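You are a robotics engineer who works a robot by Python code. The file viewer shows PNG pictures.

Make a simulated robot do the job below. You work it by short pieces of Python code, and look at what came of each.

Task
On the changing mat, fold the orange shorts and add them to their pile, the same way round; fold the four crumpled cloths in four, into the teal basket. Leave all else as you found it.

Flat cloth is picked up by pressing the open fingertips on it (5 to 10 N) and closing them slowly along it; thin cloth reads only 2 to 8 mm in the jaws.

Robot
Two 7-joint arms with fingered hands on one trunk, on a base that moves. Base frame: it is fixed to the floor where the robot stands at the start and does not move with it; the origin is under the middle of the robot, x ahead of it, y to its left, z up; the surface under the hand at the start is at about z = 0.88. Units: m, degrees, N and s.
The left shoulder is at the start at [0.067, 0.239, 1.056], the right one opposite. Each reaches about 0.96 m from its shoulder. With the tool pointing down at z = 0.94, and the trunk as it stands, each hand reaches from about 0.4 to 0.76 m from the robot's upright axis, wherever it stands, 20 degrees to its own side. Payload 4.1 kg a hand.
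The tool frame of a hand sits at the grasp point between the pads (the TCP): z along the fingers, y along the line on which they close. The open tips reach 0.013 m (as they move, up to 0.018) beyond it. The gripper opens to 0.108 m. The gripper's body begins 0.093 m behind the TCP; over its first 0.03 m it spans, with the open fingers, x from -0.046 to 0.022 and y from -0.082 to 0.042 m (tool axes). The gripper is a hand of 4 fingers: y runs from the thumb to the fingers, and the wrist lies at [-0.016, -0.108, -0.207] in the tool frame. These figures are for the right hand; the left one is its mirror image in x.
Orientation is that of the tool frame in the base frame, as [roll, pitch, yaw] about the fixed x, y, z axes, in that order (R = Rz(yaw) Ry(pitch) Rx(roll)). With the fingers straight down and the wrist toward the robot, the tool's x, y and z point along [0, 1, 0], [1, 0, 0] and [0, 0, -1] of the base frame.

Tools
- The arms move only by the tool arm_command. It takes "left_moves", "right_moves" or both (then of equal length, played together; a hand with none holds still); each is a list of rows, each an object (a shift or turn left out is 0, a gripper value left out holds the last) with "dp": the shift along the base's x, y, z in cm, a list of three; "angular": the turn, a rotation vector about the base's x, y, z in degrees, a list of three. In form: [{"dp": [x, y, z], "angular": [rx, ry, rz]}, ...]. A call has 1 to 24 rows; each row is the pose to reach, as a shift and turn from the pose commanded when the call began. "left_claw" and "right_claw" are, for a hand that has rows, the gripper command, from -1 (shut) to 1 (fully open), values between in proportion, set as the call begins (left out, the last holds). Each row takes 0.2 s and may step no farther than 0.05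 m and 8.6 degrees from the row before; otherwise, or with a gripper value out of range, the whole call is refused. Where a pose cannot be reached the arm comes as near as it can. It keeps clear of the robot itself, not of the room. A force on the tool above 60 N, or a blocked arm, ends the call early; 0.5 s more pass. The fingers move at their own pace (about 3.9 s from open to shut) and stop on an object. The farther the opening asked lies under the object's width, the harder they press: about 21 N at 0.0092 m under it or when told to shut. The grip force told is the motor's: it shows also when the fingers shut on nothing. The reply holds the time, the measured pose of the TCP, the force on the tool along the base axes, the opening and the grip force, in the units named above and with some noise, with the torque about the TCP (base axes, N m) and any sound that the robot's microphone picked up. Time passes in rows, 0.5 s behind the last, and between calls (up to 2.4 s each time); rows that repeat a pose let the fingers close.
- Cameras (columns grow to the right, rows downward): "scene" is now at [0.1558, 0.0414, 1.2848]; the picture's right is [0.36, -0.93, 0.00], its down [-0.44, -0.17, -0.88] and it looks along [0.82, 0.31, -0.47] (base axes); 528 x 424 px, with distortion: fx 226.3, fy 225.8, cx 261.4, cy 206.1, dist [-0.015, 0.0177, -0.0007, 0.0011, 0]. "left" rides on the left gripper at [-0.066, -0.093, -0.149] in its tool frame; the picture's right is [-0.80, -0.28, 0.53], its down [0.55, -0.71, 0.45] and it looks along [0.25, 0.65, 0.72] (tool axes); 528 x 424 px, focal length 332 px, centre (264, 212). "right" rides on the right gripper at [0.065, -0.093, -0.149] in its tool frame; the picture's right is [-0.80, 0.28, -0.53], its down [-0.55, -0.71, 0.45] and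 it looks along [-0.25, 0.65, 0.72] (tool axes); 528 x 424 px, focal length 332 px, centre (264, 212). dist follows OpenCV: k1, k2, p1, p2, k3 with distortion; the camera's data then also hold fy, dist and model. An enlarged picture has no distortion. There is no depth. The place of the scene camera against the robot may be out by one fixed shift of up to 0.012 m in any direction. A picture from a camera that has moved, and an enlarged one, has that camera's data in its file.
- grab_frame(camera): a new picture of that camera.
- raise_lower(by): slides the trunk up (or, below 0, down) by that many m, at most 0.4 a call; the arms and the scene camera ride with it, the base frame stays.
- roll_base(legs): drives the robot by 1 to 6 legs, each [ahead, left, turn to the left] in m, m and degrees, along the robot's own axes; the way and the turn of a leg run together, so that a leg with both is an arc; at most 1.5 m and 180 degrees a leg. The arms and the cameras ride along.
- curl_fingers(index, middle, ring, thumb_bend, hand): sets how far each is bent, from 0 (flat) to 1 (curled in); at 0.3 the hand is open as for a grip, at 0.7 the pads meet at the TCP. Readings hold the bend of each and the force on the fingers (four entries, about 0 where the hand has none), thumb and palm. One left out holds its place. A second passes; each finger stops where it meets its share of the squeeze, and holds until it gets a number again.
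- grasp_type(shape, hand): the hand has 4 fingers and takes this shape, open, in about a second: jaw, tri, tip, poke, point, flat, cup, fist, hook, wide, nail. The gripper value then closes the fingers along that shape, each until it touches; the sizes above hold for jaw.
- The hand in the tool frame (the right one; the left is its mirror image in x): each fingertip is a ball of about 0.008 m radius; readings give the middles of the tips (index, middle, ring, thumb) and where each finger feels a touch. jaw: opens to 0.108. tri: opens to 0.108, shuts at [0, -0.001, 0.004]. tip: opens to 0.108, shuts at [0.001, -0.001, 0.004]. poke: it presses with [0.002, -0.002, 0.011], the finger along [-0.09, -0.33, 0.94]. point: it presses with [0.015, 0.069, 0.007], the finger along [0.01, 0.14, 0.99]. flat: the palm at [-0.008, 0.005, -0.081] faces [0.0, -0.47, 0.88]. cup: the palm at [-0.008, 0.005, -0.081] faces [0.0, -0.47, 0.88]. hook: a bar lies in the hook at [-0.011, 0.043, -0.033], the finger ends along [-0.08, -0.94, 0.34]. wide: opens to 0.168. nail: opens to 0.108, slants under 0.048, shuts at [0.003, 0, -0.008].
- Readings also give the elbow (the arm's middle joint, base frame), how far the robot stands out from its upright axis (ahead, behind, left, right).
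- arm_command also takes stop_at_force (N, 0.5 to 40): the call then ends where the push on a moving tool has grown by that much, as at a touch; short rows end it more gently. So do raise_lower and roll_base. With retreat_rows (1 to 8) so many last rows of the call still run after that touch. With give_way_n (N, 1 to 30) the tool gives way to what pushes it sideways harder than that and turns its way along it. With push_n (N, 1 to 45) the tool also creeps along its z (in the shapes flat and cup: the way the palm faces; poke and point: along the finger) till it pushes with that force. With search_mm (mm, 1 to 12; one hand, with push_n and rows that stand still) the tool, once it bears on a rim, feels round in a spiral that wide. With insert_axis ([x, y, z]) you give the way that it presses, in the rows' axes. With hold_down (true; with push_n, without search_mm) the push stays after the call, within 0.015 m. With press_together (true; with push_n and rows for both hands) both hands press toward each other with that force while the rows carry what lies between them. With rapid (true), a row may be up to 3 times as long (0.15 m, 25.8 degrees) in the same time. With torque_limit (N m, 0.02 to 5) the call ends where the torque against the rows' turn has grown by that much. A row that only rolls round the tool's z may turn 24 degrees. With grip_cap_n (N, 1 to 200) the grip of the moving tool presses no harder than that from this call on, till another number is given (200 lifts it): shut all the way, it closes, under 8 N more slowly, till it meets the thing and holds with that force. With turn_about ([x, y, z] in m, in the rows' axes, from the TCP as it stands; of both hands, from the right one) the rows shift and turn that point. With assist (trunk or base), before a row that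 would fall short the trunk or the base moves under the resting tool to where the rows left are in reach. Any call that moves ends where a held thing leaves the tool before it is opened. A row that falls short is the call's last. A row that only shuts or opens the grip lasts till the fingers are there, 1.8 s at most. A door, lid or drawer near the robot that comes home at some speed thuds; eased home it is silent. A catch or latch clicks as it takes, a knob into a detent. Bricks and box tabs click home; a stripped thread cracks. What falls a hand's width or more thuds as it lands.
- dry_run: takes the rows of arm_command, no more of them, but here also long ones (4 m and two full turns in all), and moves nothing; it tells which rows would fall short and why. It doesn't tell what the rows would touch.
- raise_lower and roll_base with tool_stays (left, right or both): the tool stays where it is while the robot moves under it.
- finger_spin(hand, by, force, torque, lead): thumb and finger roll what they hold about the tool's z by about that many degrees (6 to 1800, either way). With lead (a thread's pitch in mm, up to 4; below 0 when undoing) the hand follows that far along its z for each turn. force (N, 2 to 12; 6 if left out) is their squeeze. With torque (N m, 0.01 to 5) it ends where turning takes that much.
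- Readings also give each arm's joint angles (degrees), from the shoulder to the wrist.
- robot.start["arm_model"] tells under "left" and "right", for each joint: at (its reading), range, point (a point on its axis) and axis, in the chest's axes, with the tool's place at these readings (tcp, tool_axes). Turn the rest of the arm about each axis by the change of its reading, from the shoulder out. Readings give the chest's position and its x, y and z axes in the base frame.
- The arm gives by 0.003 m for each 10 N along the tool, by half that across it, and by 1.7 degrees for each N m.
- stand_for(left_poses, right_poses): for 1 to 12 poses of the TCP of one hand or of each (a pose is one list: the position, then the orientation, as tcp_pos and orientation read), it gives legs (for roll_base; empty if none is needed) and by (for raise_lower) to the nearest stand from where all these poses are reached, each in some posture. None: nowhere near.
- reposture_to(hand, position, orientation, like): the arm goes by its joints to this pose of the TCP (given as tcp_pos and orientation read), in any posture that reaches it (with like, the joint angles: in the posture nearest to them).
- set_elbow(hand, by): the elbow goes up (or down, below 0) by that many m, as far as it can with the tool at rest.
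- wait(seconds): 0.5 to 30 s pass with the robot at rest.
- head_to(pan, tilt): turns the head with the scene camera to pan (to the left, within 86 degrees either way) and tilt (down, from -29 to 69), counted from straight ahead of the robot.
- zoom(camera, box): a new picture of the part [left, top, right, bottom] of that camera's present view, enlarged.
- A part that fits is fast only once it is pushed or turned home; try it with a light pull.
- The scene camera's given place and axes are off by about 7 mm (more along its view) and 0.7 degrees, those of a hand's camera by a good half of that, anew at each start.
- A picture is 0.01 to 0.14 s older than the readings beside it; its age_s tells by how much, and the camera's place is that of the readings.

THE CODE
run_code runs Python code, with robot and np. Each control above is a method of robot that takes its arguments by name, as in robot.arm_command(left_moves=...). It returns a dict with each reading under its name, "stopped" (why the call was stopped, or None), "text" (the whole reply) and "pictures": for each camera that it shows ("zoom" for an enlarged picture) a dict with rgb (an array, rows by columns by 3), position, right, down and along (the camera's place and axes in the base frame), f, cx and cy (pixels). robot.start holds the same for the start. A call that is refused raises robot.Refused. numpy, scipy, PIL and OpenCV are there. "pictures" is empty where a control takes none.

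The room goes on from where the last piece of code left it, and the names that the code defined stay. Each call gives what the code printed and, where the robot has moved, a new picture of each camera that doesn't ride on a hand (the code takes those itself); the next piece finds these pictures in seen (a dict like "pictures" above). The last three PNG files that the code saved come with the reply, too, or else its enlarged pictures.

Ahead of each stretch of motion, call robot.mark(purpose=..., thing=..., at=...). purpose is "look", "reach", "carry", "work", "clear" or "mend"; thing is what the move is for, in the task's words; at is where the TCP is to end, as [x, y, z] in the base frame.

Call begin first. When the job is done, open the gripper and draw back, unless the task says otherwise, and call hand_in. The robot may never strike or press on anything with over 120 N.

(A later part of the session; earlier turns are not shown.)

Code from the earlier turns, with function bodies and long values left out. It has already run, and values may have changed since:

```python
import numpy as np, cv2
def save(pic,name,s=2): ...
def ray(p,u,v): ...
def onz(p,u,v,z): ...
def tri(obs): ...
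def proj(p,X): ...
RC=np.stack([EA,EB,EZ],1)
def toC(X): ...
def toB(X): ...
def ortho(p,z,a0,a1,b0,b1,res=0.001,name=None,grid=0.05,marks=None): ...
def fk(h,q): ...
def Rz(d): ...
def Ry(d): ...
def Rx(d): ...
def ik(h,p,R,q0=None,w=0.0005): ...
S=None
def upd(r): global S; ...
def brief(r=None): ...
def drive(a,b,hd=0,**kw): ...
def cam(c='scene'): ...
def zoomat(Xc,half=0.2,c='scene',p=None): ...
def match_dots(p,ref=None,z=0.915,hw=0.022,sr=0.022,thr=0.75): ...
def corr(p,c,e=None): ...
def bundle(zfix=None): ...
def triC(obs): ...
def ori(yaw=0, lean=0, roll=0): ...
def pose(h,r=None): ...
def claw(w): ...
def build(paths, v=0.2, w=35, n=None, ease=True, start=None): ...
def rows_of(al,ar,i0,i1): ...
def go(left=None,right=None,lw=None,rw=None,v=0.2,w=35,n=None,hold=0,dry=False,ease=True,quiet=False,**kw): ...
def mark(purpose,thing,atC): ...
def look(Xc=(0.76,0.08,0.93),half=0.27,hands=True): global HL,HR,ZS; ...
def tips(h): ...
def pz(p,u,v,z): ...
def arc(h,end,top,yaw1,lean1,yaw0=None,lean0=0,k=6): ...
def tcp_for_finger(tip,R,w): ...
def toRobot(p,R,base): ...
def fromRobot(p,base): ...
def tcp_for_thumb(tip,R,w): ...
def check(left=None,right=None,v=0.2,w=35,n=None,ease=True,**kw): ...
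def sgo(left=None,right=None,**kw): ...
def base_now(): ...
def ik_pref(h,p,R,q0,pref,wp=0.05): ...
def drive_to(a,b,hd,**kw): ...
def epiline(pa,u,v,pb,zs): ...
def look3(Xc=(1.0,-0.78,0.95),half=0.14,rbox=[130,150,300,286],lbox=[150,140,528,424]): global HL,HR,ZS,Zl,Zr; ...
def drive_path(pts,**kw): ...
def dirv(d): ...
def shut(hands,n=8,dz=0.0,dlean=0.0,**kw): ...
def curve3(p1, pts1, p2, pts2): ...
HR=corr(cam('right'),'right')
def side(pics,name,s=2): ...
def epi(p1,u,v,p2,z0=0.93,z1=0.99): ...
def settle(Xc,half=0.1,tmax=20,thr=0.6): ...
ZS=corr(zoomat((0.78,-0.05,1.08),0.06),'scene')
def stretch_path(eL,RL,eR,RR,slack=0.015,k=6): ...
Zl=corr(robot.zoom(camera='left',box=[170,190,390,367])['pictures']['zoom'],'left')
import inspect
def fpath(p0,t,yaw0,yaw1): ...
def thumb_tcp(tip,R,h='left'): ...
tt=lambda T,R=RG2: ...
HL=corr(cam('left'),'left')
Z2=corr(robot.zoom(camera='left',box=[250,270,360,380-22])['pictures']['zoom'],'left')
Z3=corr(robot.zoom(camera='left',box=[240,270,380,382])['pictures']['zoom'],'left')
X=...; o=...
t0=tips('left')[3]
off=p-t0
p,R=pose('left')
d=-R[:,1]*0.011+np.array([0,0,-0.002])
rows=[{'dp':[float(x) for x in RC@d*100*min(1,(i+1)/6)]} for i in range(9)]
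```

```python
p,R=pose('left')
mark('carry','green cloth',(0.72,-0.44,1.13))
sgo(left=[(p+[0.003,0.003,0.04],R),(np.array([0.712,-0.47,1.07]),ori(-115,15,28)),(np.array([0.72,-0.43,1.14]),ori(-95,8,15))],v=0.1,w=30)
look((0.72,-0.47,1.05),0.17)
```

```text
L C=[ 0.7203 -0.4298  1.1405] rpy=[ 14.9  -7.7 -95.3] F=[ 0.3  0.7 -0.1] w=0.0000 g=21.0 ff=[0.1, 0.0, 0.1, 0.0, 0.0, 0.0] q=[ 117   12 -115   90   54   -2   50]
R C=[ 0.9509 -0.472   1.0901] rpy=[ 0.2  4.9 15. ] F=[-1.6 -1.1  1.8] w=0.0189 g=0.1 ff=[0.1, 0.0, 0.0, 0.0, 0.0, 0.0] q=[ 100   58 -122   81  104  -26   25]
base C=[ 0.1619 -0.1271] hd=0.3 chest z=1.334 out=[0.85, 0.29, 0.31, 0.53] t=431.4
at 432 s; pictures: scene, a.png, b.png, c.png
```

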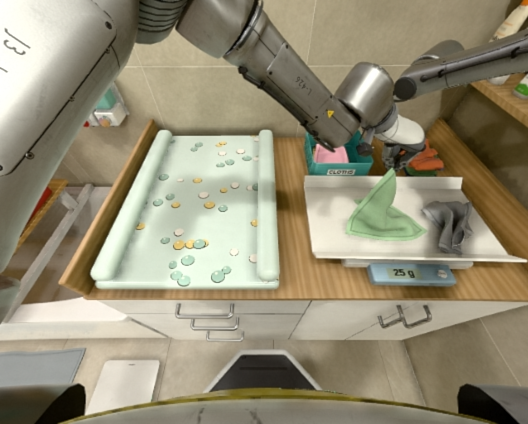

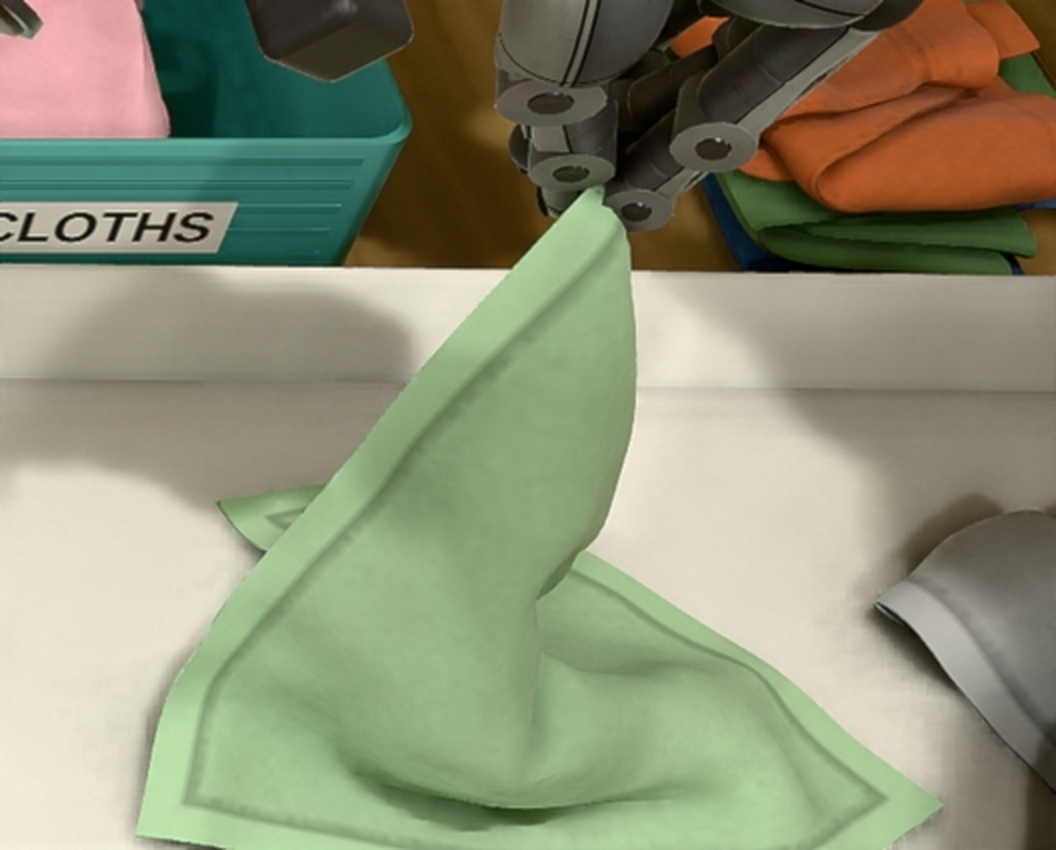

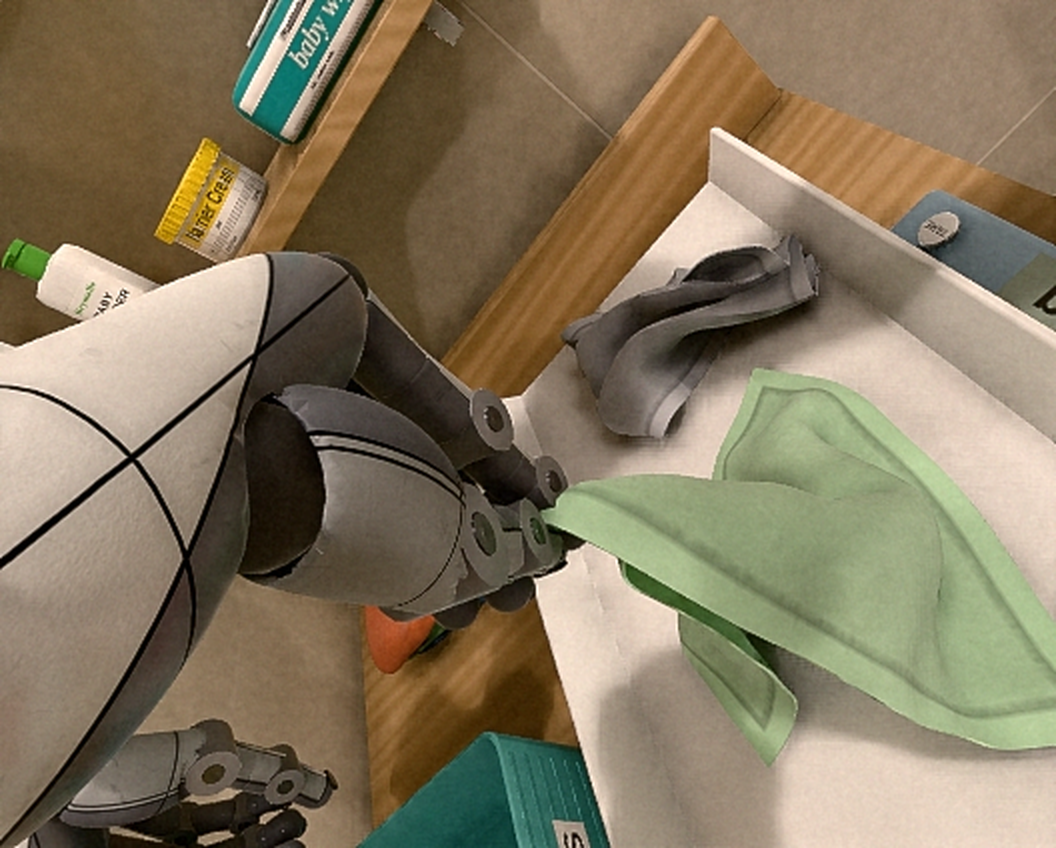

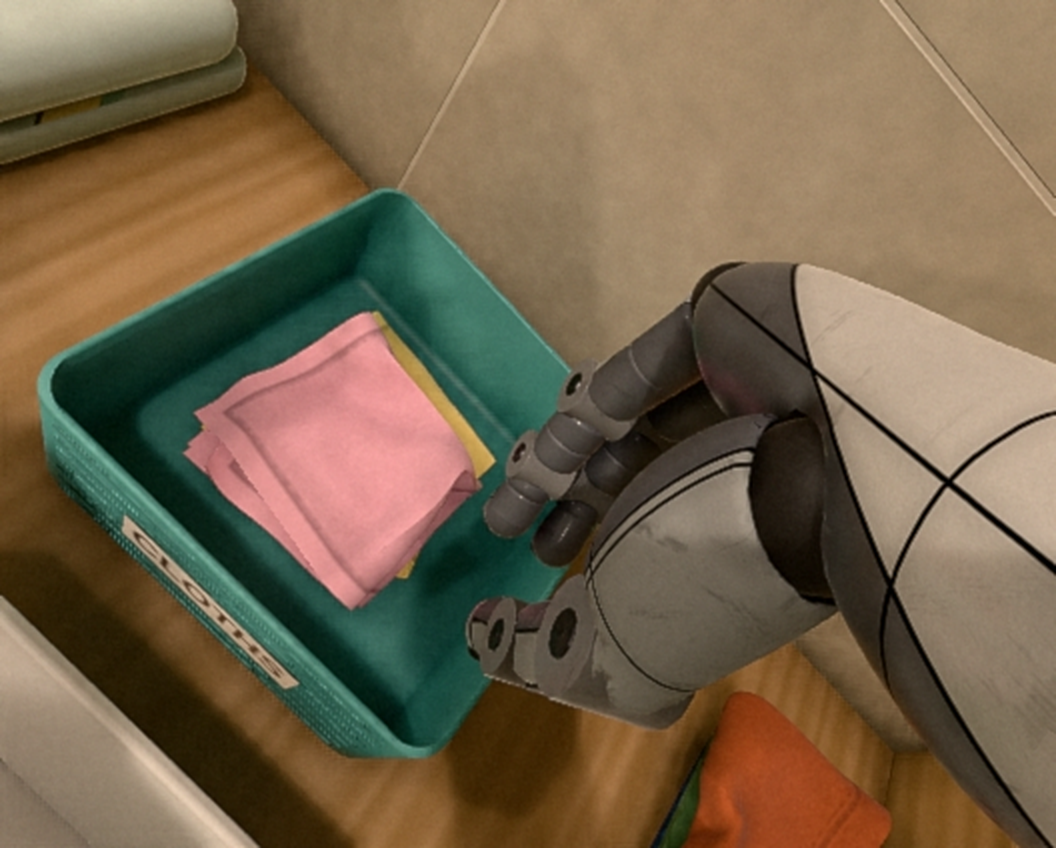

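```python
L=[(np.array([0.73,-0.37,1.23]),ori(-82,5,10)),(np.array([0.755,-0.2,1.275]),ori(-55,2,7)),(np.array([0.78,0.0,1.27]),ori(-25,0,5)),(np.array([0.785,0.09,1.25]),ori(-8,0,5))]
R_=[(np.array([0.93,-0.48,1.095]),ori(12,-3,5)),(np.array([0.87,-0.45,1.10]),ori(5,0,22)),(np.array([0.79,-0.33,1.09]),ori(-8,0,45)),(np.array([0.735,-0.16,1.075]),ori(-20,0,62))]
print(check(L,R_,v=0.15))
```

```text
True
at 432 s; pictures: scene
```

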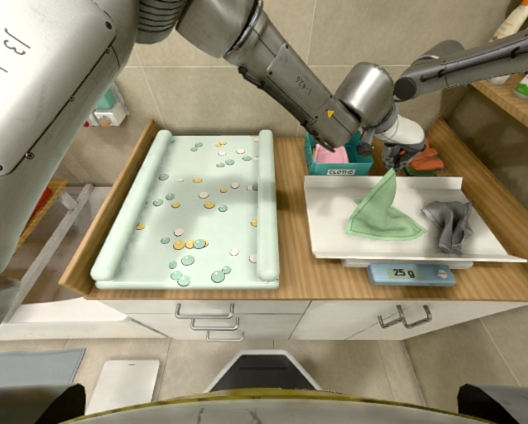

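```python
mark('carry','green cloth',L[-1][0])
go(left=L,right=R_,rw=0.026,v=0.15)
look((0.77,0.05,1.08),0.24)
```

```text
L C=[0.7852 0.0909 1.2504] rpy=[ 5.4 -0.2 -8.2] F=[-0.8  0.7 -0.8] w=0.0000 g=21.2 ff=[0.0, 0.1, 0.1, 0.0, 0.0, 0.0] q=[ 125   71 -124  127   67  -49   80]
R C=[ 0.7352 -0.1573  1.0749] rpy=[ 61.8   0.  -20.1] F=[-4.  -0.1  3.5] w=0.0255 g=0.1 ff=[0.0, 0.0, 0.0, 0.0, 0.0, 0.0] q=[ 31  47 -63 127 -11 -53 140]
base C=[ 0.1619 -0.1271] hd=0.3 chest z=1.334 out=[0.67, 0.29, 0.55, 0.56] t=437.7
at 439 s; pictures: scene, a.png, b.png, c.png
```

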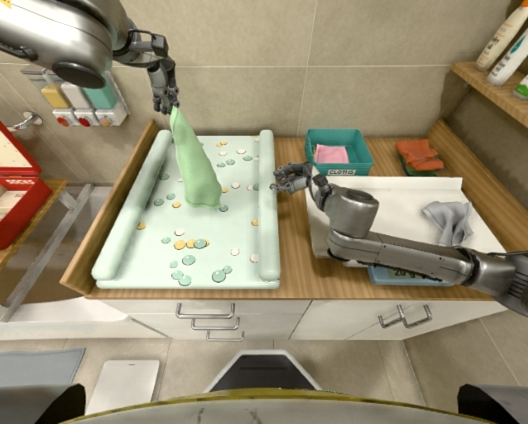

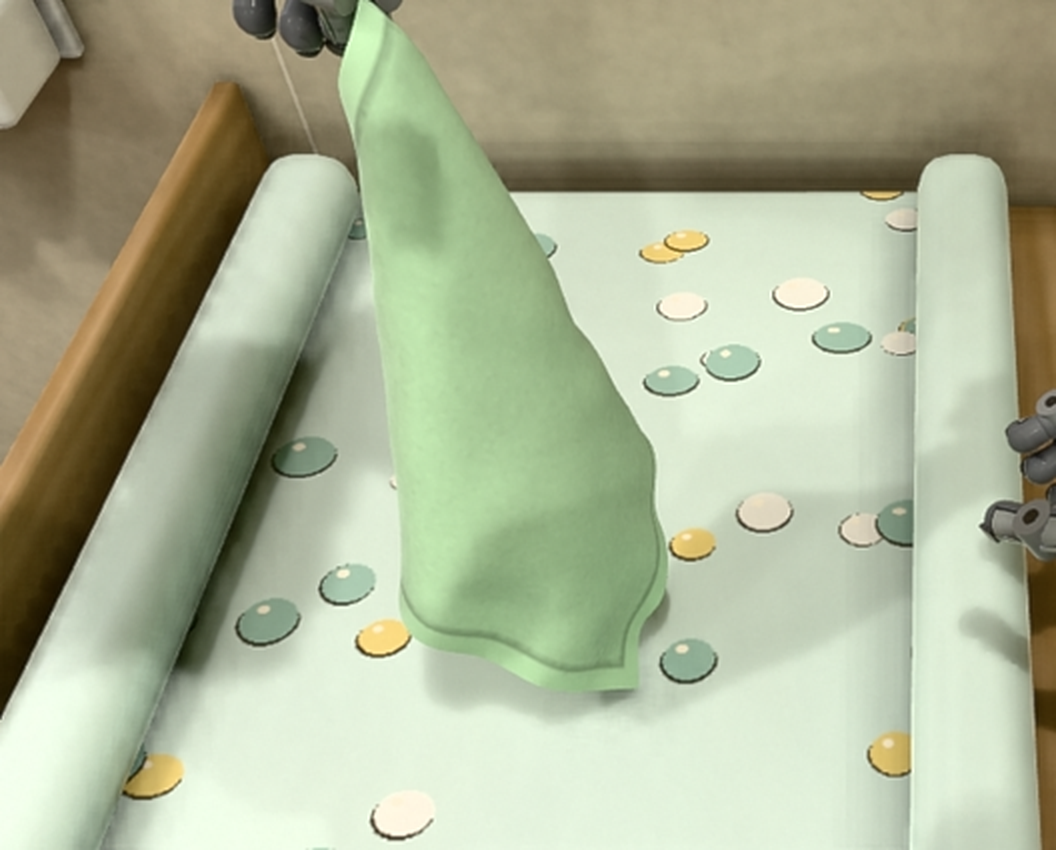

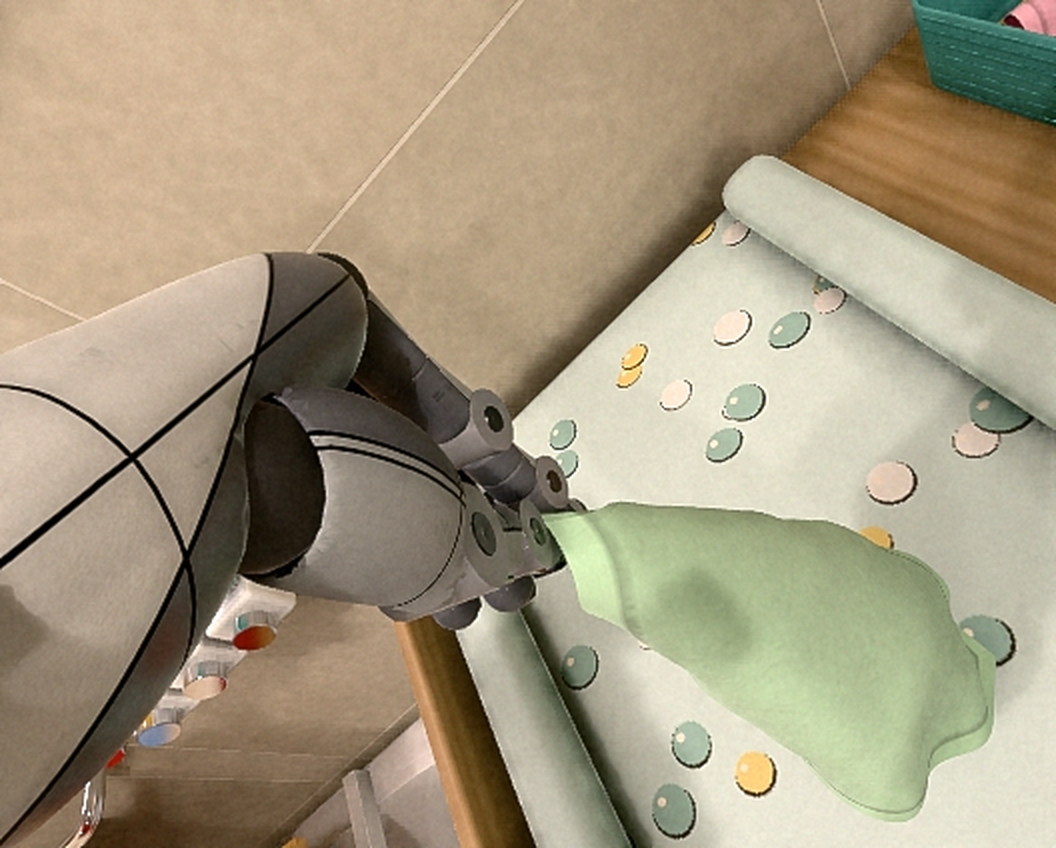

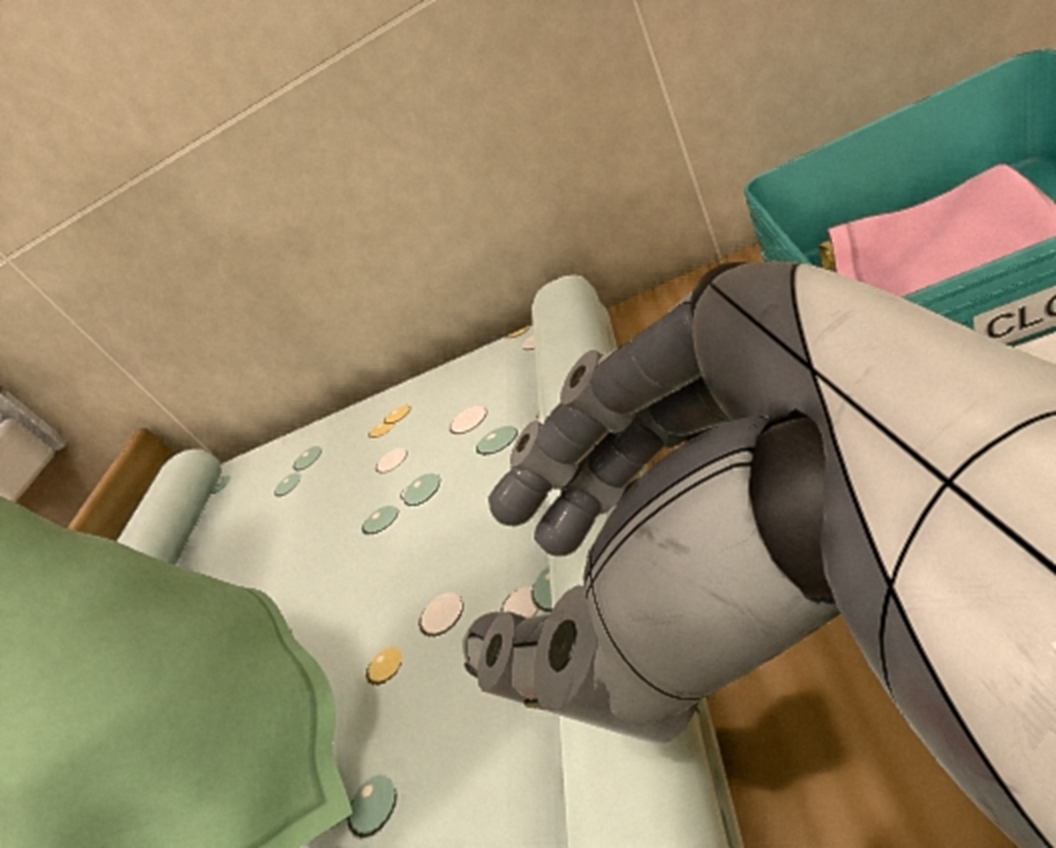

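```python
p,R=pose('left')
L=[(np.array([0.785,0.085,1.253]),ori(-60,0,5)),(np.array([0.785,0.08,1.253]),ori(-115,0,5))]
mark('work','green cloth: turn a second corner to the right hand',L[-1][0])
sgo(left=L,w=35)
look((0.77,0.05,1.08),0.24)
print(S["left joints allow a turn about the tool's z of"])
```

```text
L C=[0.7842 0.0793 1.2529] rpy=[   5.    -0.3 -114.7] F=[-0.5  1.5 -0.5] w=0.0000 g=21.2 ff=[0.0, 0.1, 0.0, 0.1, 0.0, 0.0] q=[100  66 -85  89 144 -76 -77]
R C=[ 0.7346 -0.1576  1.0756] rpy=[ 61.8   0.  -20.1] F=[-4.2  0.3  3.5] w=0.0255 g=0.1 ff=[0.0, 0.0, 0.0, 0.0, 0.1, 0.0] q=[ 31  47 -63 127 -12 -53 140]
base C=[ 0.1619 -0.1271] hd=0.3 chest z=1.335 out=[0.72, 0.29, 0.55, 0.56] t=442.9
[120.0, -60.0]
at 444 s; pictures: scene, a.png, b.png, c.png
```

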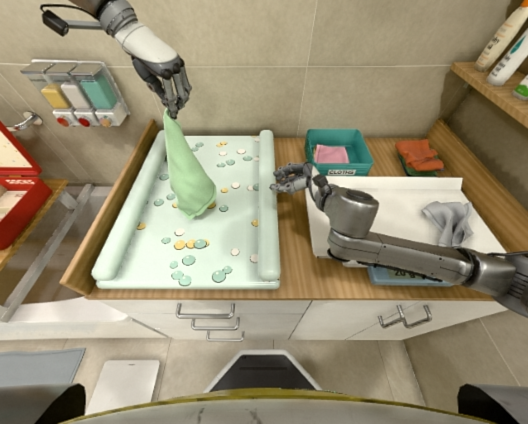

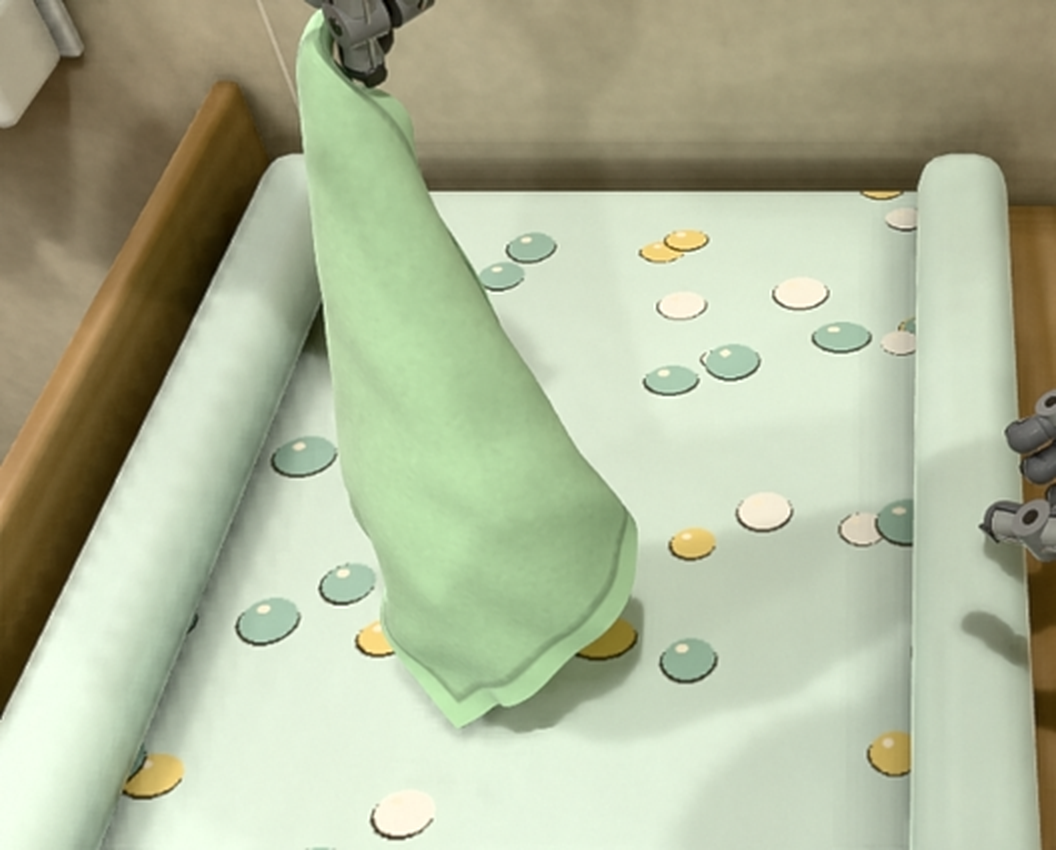

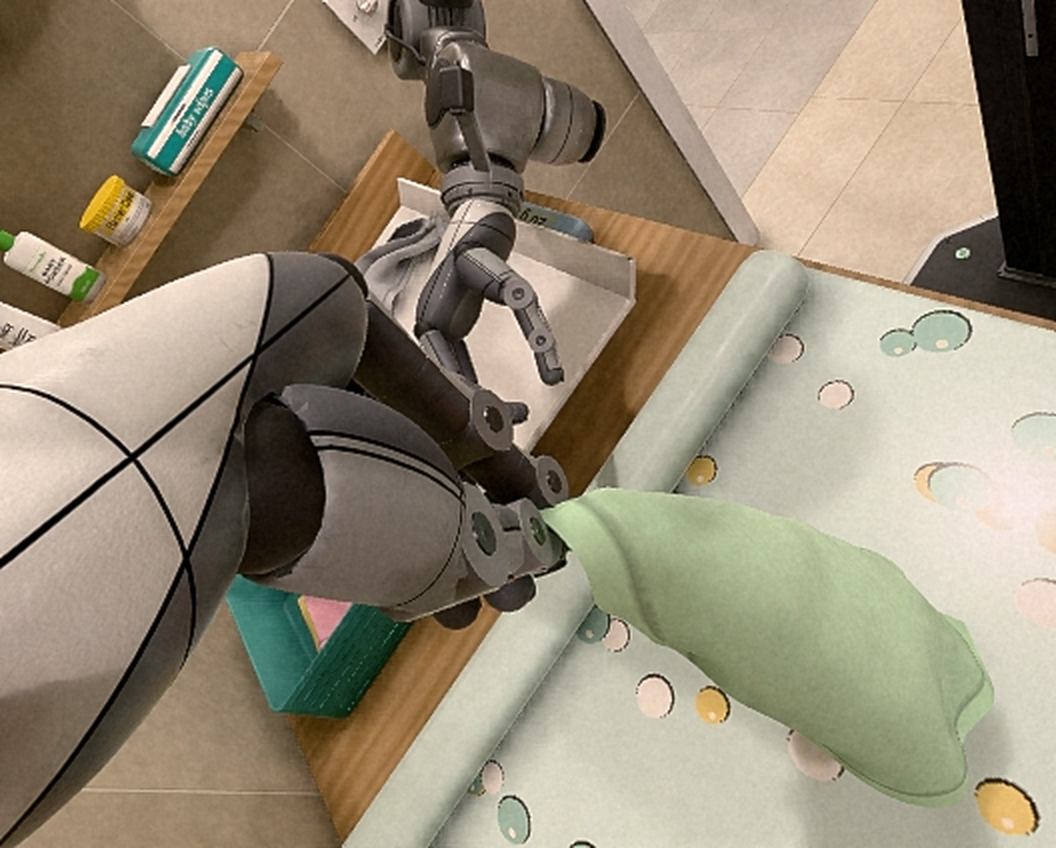

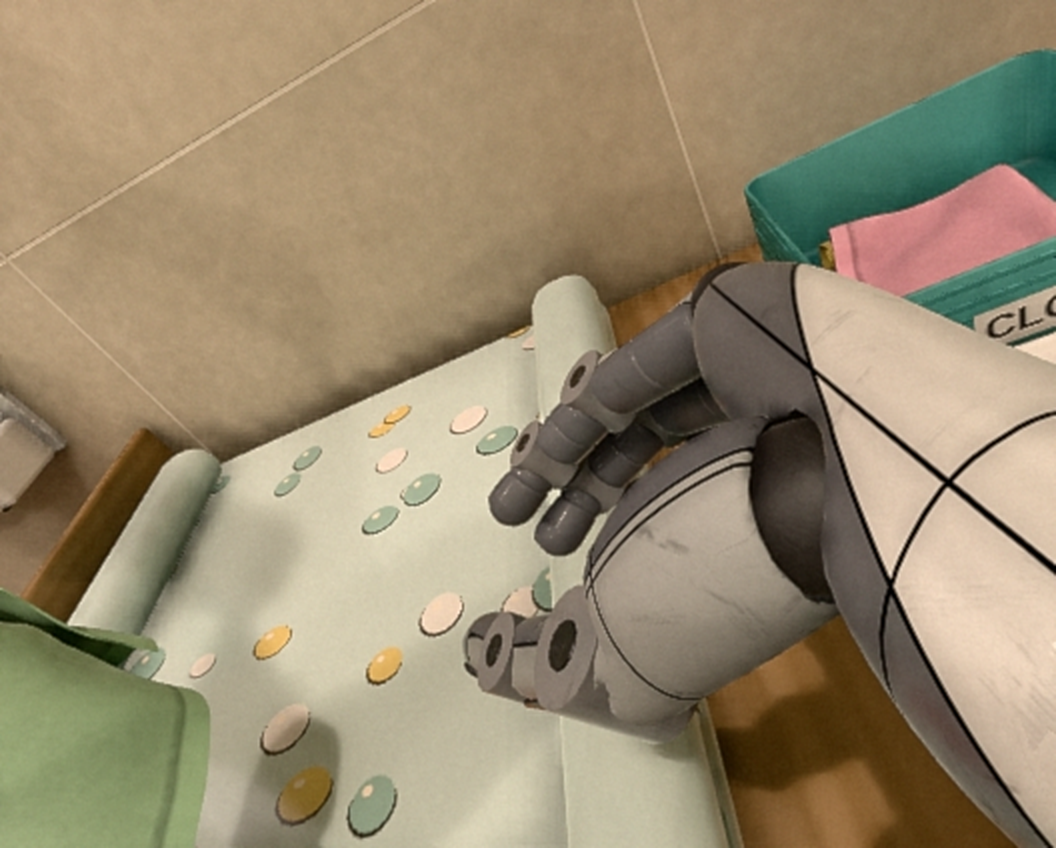

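```python
Zr=corr(robot.zoom(camera='right',box=[0,260,160,388])['pictures']['zoom'],'right');save(Zr,'b.png')
for yaw in (-170,-190,-210):
    L=[(np.array([0.785,0.08,1.253]),ori((-115+yaw)/2,0,5)),(np.array([0.785,0.08,1.253]),ori(yaw,0,5))]
    print(yaw,check(L,None))
print(S['left_elbow'],toC(S['left_elbow']))
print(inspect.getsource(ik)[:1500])
```

```text
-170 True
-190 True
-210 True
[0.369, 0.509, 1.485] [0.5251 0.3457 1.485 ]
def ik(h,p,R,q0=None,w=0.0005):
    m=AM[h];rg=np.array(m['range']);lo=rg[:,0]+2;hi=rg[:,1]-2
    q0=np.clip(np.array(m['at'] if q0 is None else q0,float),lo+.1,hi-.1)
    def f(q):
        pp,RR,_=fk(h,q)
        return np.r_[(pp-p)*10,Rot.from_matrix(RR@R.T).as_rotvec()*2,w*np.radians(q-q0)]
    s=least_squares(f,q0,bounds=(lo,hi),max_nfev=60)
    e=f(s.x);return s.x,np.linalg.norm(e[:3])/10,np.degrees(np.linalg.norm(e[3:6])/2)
at 444 s; pictures: scene, b.png
```

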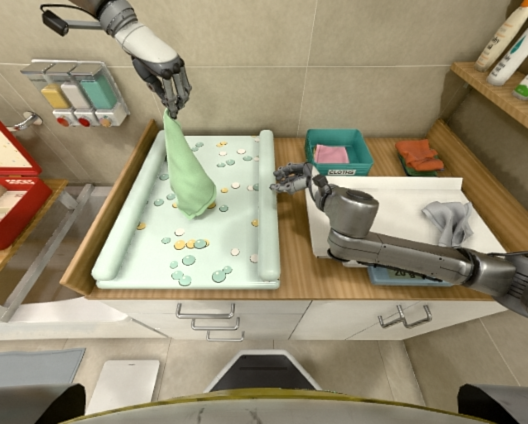

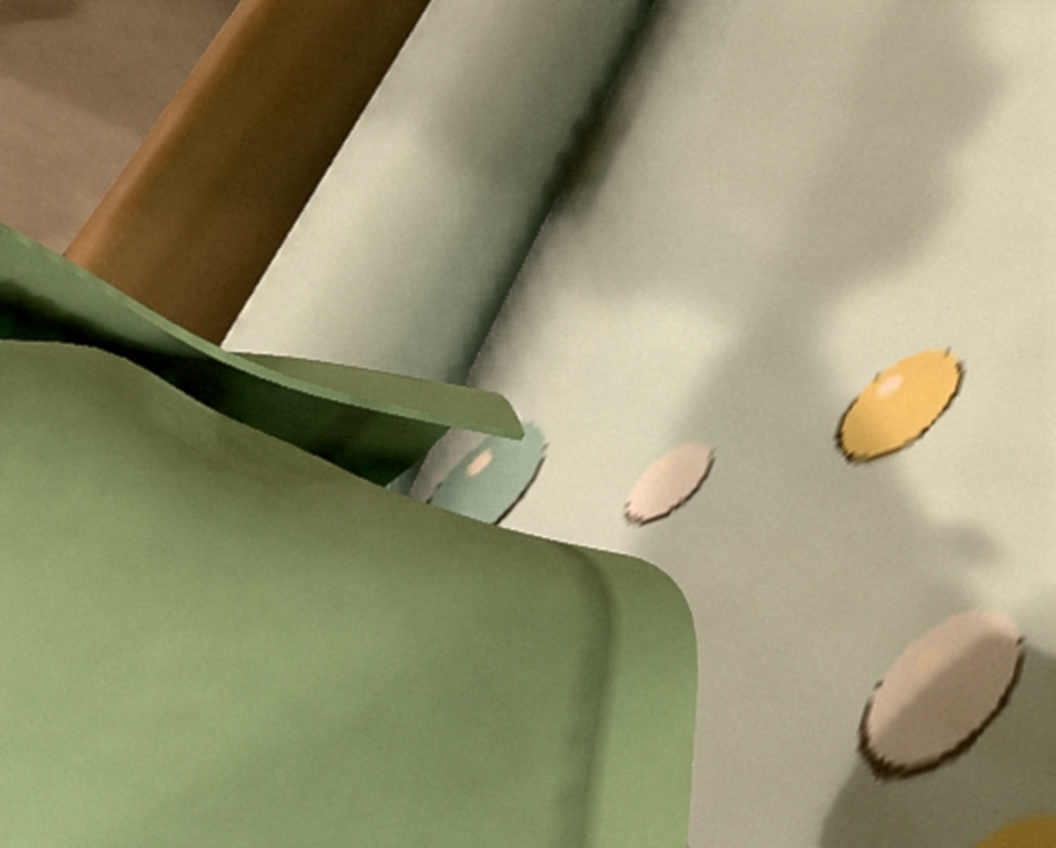

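```python
def ray(pic,u,v):
    o=toC(pic['position']);X=pz(pic,u,v,o[2]-0.3);d=X-o;return o,d/np.linalg.norm(d)
pl=pose('left')[0]
for uv in [(523,438),(500,395),(230,352),(0,230),(690,600),(580,547)]:
    o,d=ray(Zr,*uv)
    print(uv,[( (o+d*s).round(3), round(np.linalg.norm(o+d*s-pl),3)) for s in (0.33,0.36,0.39,0.42,0.45)])
print(o)
print('bottom tip',pz(ZS,460,727,0.92),pz(ZS,460,727,0.93), triC([(ZS,460,727),(HL,993,700)]))
curve3(ZS,[(637,530),(630,590),(580,655)],HR,[(150,680),(200,690),(210,730),(200,848)]);
```

```text
Traceback (most recent call last):
  File "code23", line 2, in pz
    def pz(p,u,v,z): return toC(onz(p,u/2,v/2,z))
                                ~~~^^^^^^^^^^^^^
  File "code3", line 17, in onz
    o,d=ray(p,u,v); return o+d*(z-o[2])/d[2]
        ~~~^^^^^^^
  File "code194", line 2, in ray
    o=toC(pic['position']);X=pz(pic,u,v,o[2]-0.3);d=X-o;return o,d/np.linalg.norm(d)
                             ~~^^^^^^^^^^^^^^^^^^
  File "code23", line 2, in pz
    def pz(p,u,v,z): return toC(onz(p,u/2,v/2,z))
                                ~~~^^^^^^^^^^^^^
RecursionError: maximum recursion depth exceeded
at 444 s; pictures: none, as the robot has not moved
```

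```python
def ray(p,u,v):
    if 'dist' in p and p.get('dist') is not None:
        K=np.array([[p['f'],0,p['cx']],[0,p.get('fy',p['f']),p['cy']],[0,0,1]])
        x,y=cv2.undistortPoints(np.array([[[u,v]]],float),K,np.array(p['dist'],float))[0,0]
    else:
        x=(u-p['cx'])/p['f']; y=(v-p['cy'])/p.get('fy',p['f'])
    d=np.array(p['along'])+x*np.array(p['right'])+y*np.array(p['down'])
    return np.array(p['position']),d/np.linalg.norm(d)
def rayC(pic,u,v):
    o,d=ray(pic,u/2,v/2);oc=toC(o);return oc,toC(o+d)-oc
pl=pose('left')[0]
for uv in [(523,438),(500,395),(230,352),(0,230),(690,600),(580,547)]:
    o,d=rayC(Zr,*uv)
    print(uv,[( (o+d*s).round(3).tolist(), round(float(np.linalg.norm(o+d*s-pl)),3)) for s in (0.33,0.36,0.39,0.42,0.45)])
print(o)
print('bottom tip',pz(ZS,460,727,0.92),pz(ZS,460,727,0.93), triC([(ZS,460,727),(HL,993,700)]))
curve3(ZS,[(637,530),(630,590),(580,655)],HR,[(150,680),(200,690),(210,730),(200,848)]);
```

```text
(523, 438) [([0.776, 0.021, 1.054], 0.207), ([0.791, 0.043, 1.04], 0.216), ([0.806, 0.065, 1.026], 0.228), ([0.821, 0.087, 1.012], 0.243), ([0.835, 0.109, 0.999], 0.261)]
(500, 395) [([0.78, 0.022, 1.059], 0.202), ([0.795, 0.044, 1.046], 0.21), ([0.81, 0.066, 1.032], 0.223), ([0.825, 0.088, 1.019], 0.238), ([0.84, 0.11, 1.005], 0.256)]
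(230, 352) [([0.776, 0.038, 1.084], 0.174), ([0.791, 0.061, 1.073], 0.181), ([0.806, 0.085, 1.062], 0.192), ([0.82, 0.108, 1.051], 0.208), ([0.835, 0.132, 1.039], 0.226)]
(0, 230) [([0.779, 0.047, 1.11], 0.146), ([0.794, 0.071, 1.102], 0.152), ([0.809, 0.095, 1.093], 0.163), ([0.825, 0.12, 1.084], 0.178), ([0.84, 0.144, 1.075], 0.197)]
(690, 600) [([0.764, 0.012, 1.029], 0.235), ([0.778, 0.033, 1.013], 0.245), ([0.792, 0.054, 0.997], 0.258), ([0.805, 0.075, 0.981], 0.273), ([0.819, 0.096, 0.964], 0.291)]
(580, 547) [([0.767, 0.019, 1.042], 0.22), ([0.781, 0.041, 1.027], 0.229), ([0.795, 0.063, 1.012], 0.242), ([0.809, 0.084, 0.997], 0.257), ([0.823, 0.106, 0.982], 0.275)]
[ 0.6128 -0.2214  1.2073]
bottom tip [0.7181 0.1172 0.92  ] [0.7111 0.1132 0.93  ] (array([0.7374, 0.1338, 0.8878]), array([0.0049, 0.0049]))
(637, 530) [209. 725.] (array([0.7595, 0.018 , 1.0201]), array([0., 0.]))
(630, 590) [204. 803.] (array([0.7333, 0.0197, 1.0081]), array([0., 0.]))
(580, 655) [200. 848.] (array([0.7286, 0.0497, 0.9733]), array([0.0049, 0.0049]))
at 444 s; pictures: none, as the robot has not moved
```

```python
L=[(np.array([0.79,0.075,1.255]),ori(-138,0,18)),(np.array([0.79,0.07,1.255]),ori(-160,0,32))]
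mark('work','green cloth: turn a second corner to the right hand',L[-1][0])
sgo(left=L,w=30)
look3((0.78,0.05,1.08),0.2,rbox=[0,230,240,423])
save(corr(cam('left'),'left'),'b.png')
```

```text
L C=[0.79   0.0709 1.255 ] rpy=[  31.7    0.  -159.9] F=[-0.9  0.5 -0.1] w=0.0000 g=21.0 ff=[0.0, 0.0, 0.0, 0.0, 0.0, 0.1] q=[  90   62  -72   80  148  -93 -128]
R C=[ 0.7348 -0.1574  1.0755] rpy=[ 61.8   0.  -20.1] F=[-4.   0.2  3.5] w=0.0255 g=0.1 ff=[0.0, 0.0, 0.0, 0.0, 0.0, 0.1] q=[ 31  47 -63 127 -12 -53 140]
base C=[ 0.1619 -0.1271] hd=0.3 chest z=1.334 out=[0.76, 0.29, 0.54, 0.56] t=446.4
at 449 s; pictures: scene, a.png, c.png, b.png
```

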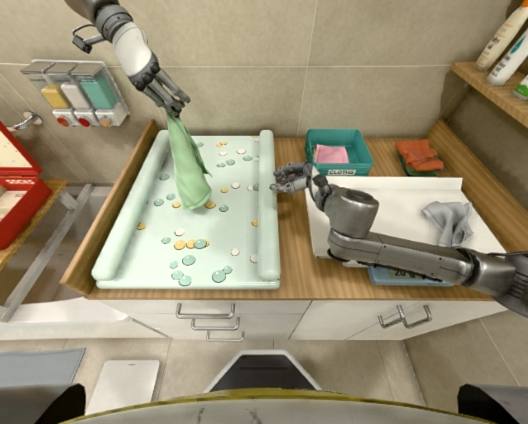

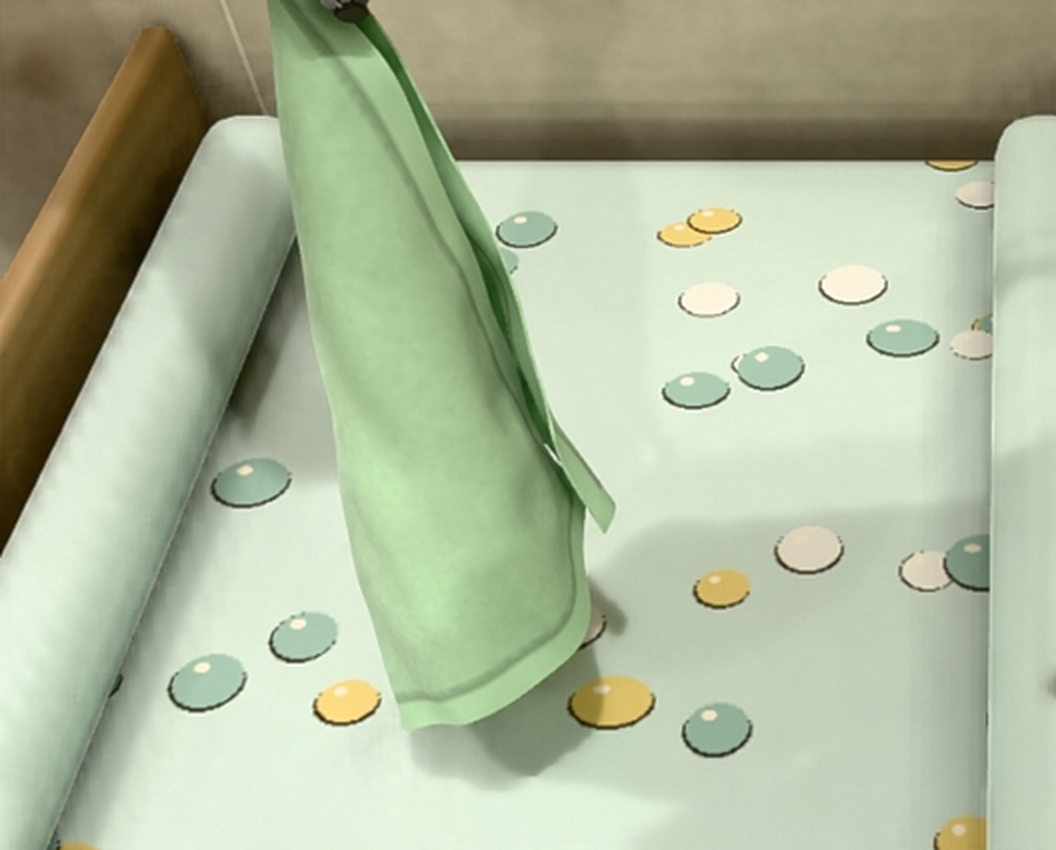

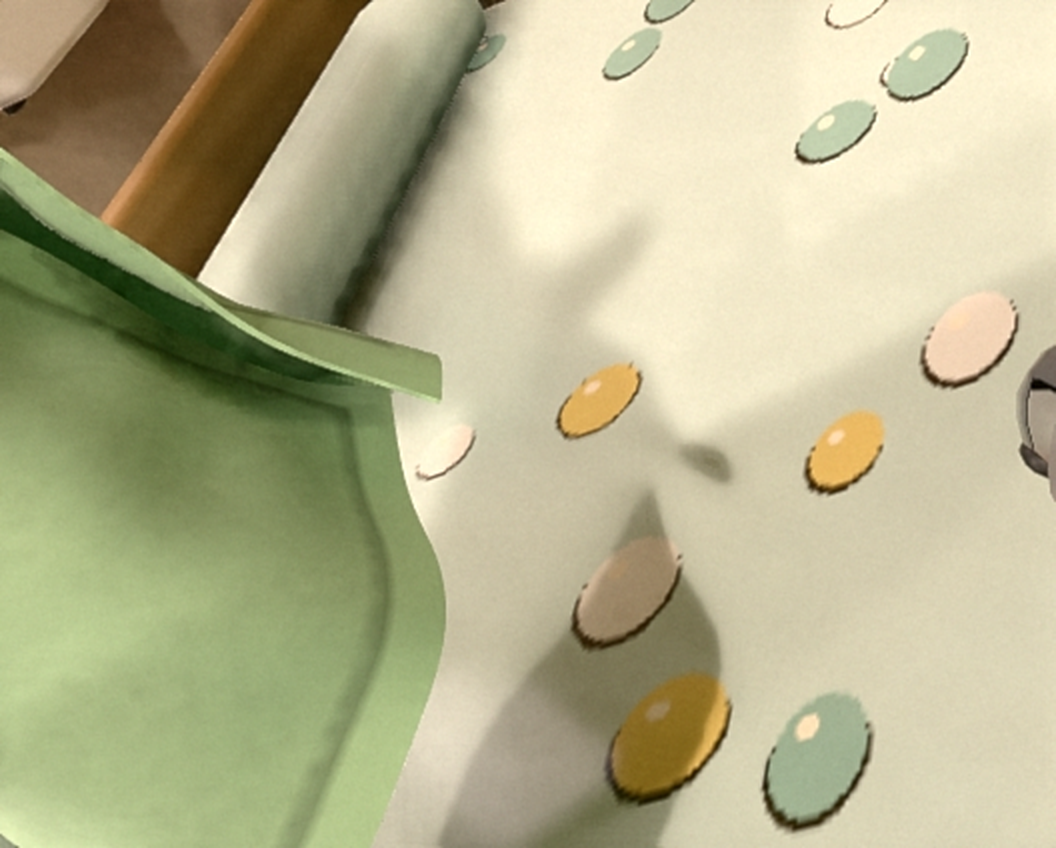

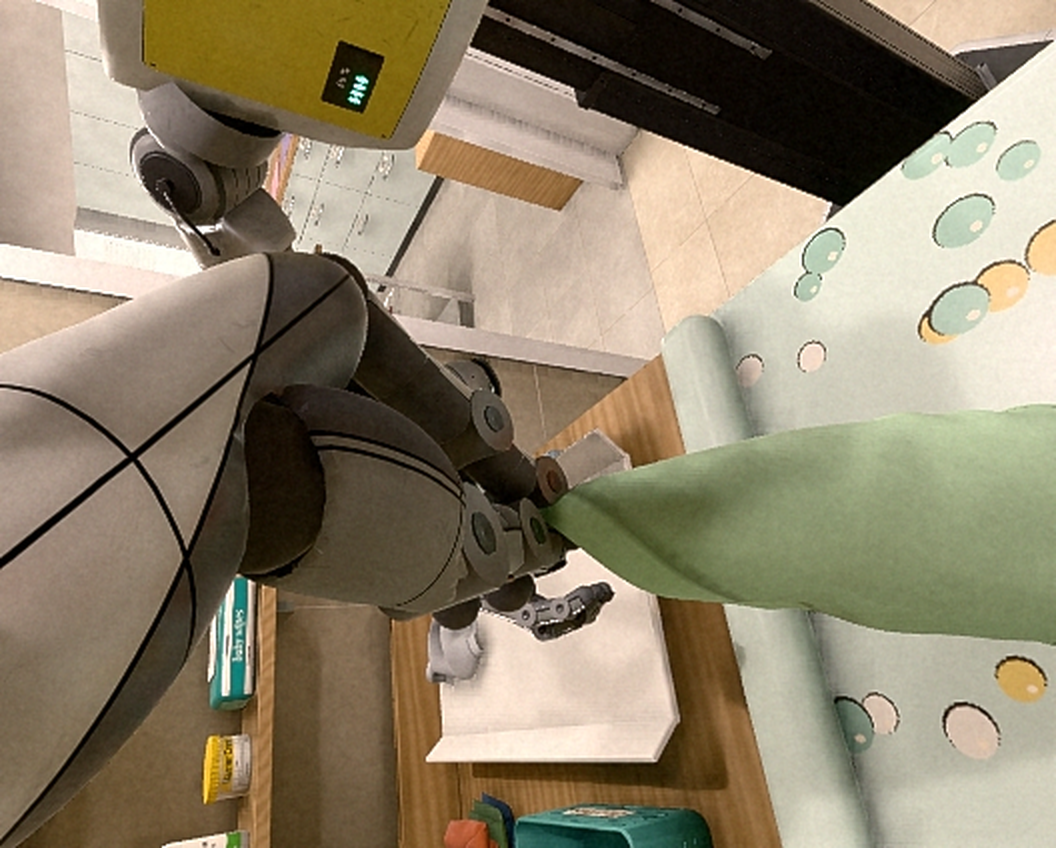

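```python
settle((0.79,0.04,1.04),0.06,tmax=4)
ZS=corr(zoomat((0.79,0.04,1.05),0.07),'scene');save(ZS,'a.png')
Zr=corr(robot.zoom(camera='right',box=[10,260,150,372])['pictures']['zoom'],'right');save(Zr,'b.png')
```

```text
8.08 3.89 2.44 7.83 4.34 4.53 t 458.3
at 458 s; pictures: scene, a.png, b.png
```

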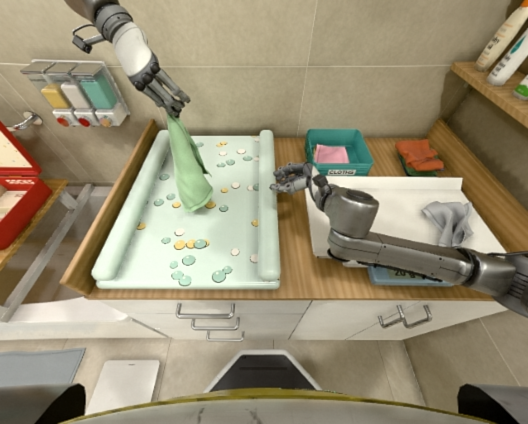

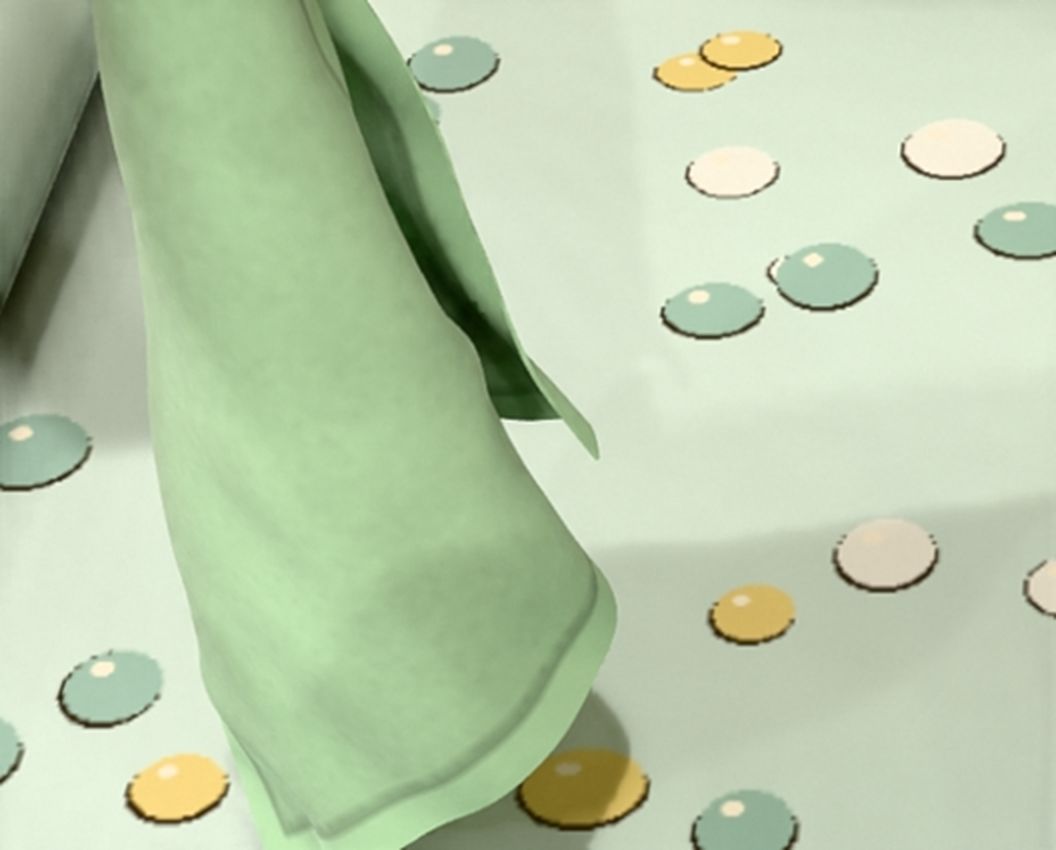

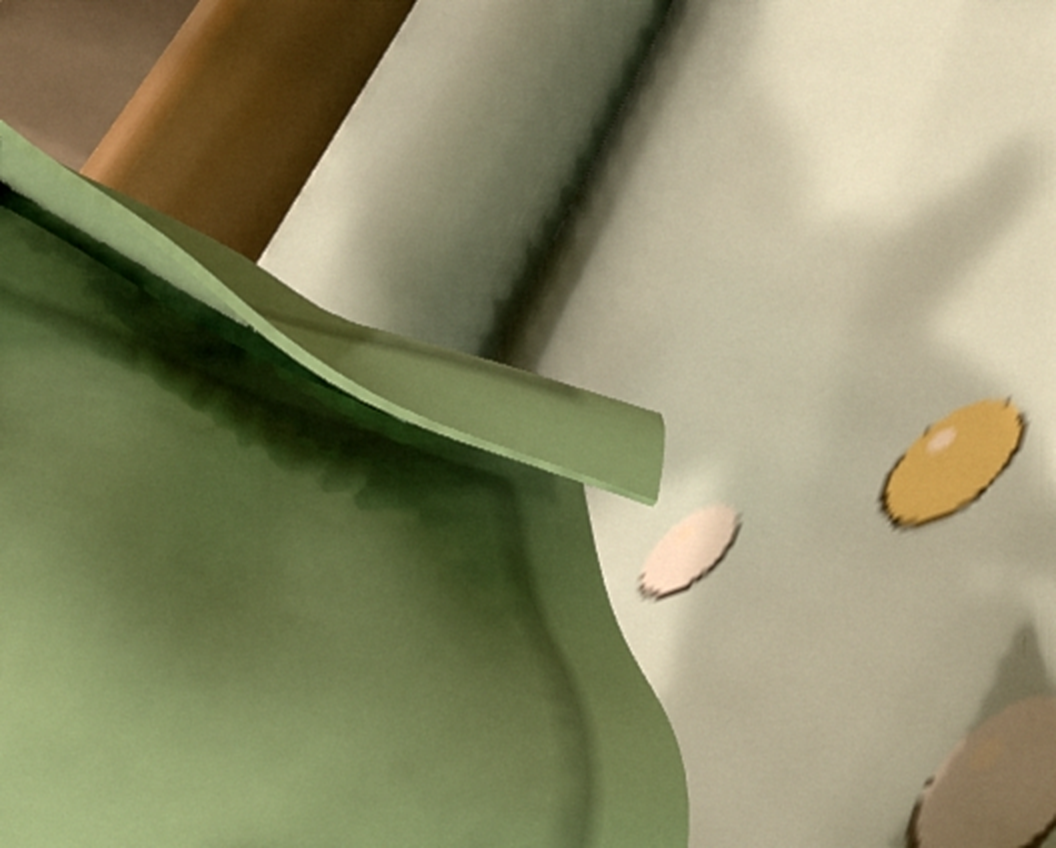

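```python
print(triC([(ZS,599,460),(Zr,656,503)]))
curve3(ZS,[(560,418),(520,350),(470,200)],Zr,[(656,503),(560,470),(400,410),(300,355),(200,265),(100,185),(0,120)]);
curve3(ZS,[(617,610),(600,680)],Zr,[(585,490),(610,610),(680,740),(690,848)]);
```

```text
(array([0.7938, 0.0334, 1.0302]), array([0.0005, 0.0005]))
(560, 418) [511. 452.] (array([0.7931, 0.0402, 1.0462]), array([0., 0.]))
(520, 350) [319. 365.] (array([0.7923, 0.0454, 1.0696]), array([0., 0.]))
(470, 200) [ 10. 127.] (array([0.7982, 0.0498, 1.1106]), array([0., 0.]))
(617, 610) [688. 831.] (array([0.7582, 0.0267, 1.0138]), array([0., 0.]))
(600, 680) [690. 847.] (array([0.7554, 0.0335, 1.0019]), array([0.0077, 0.0077]))
at 458 s; pictures: none, as the robot has not moved
```

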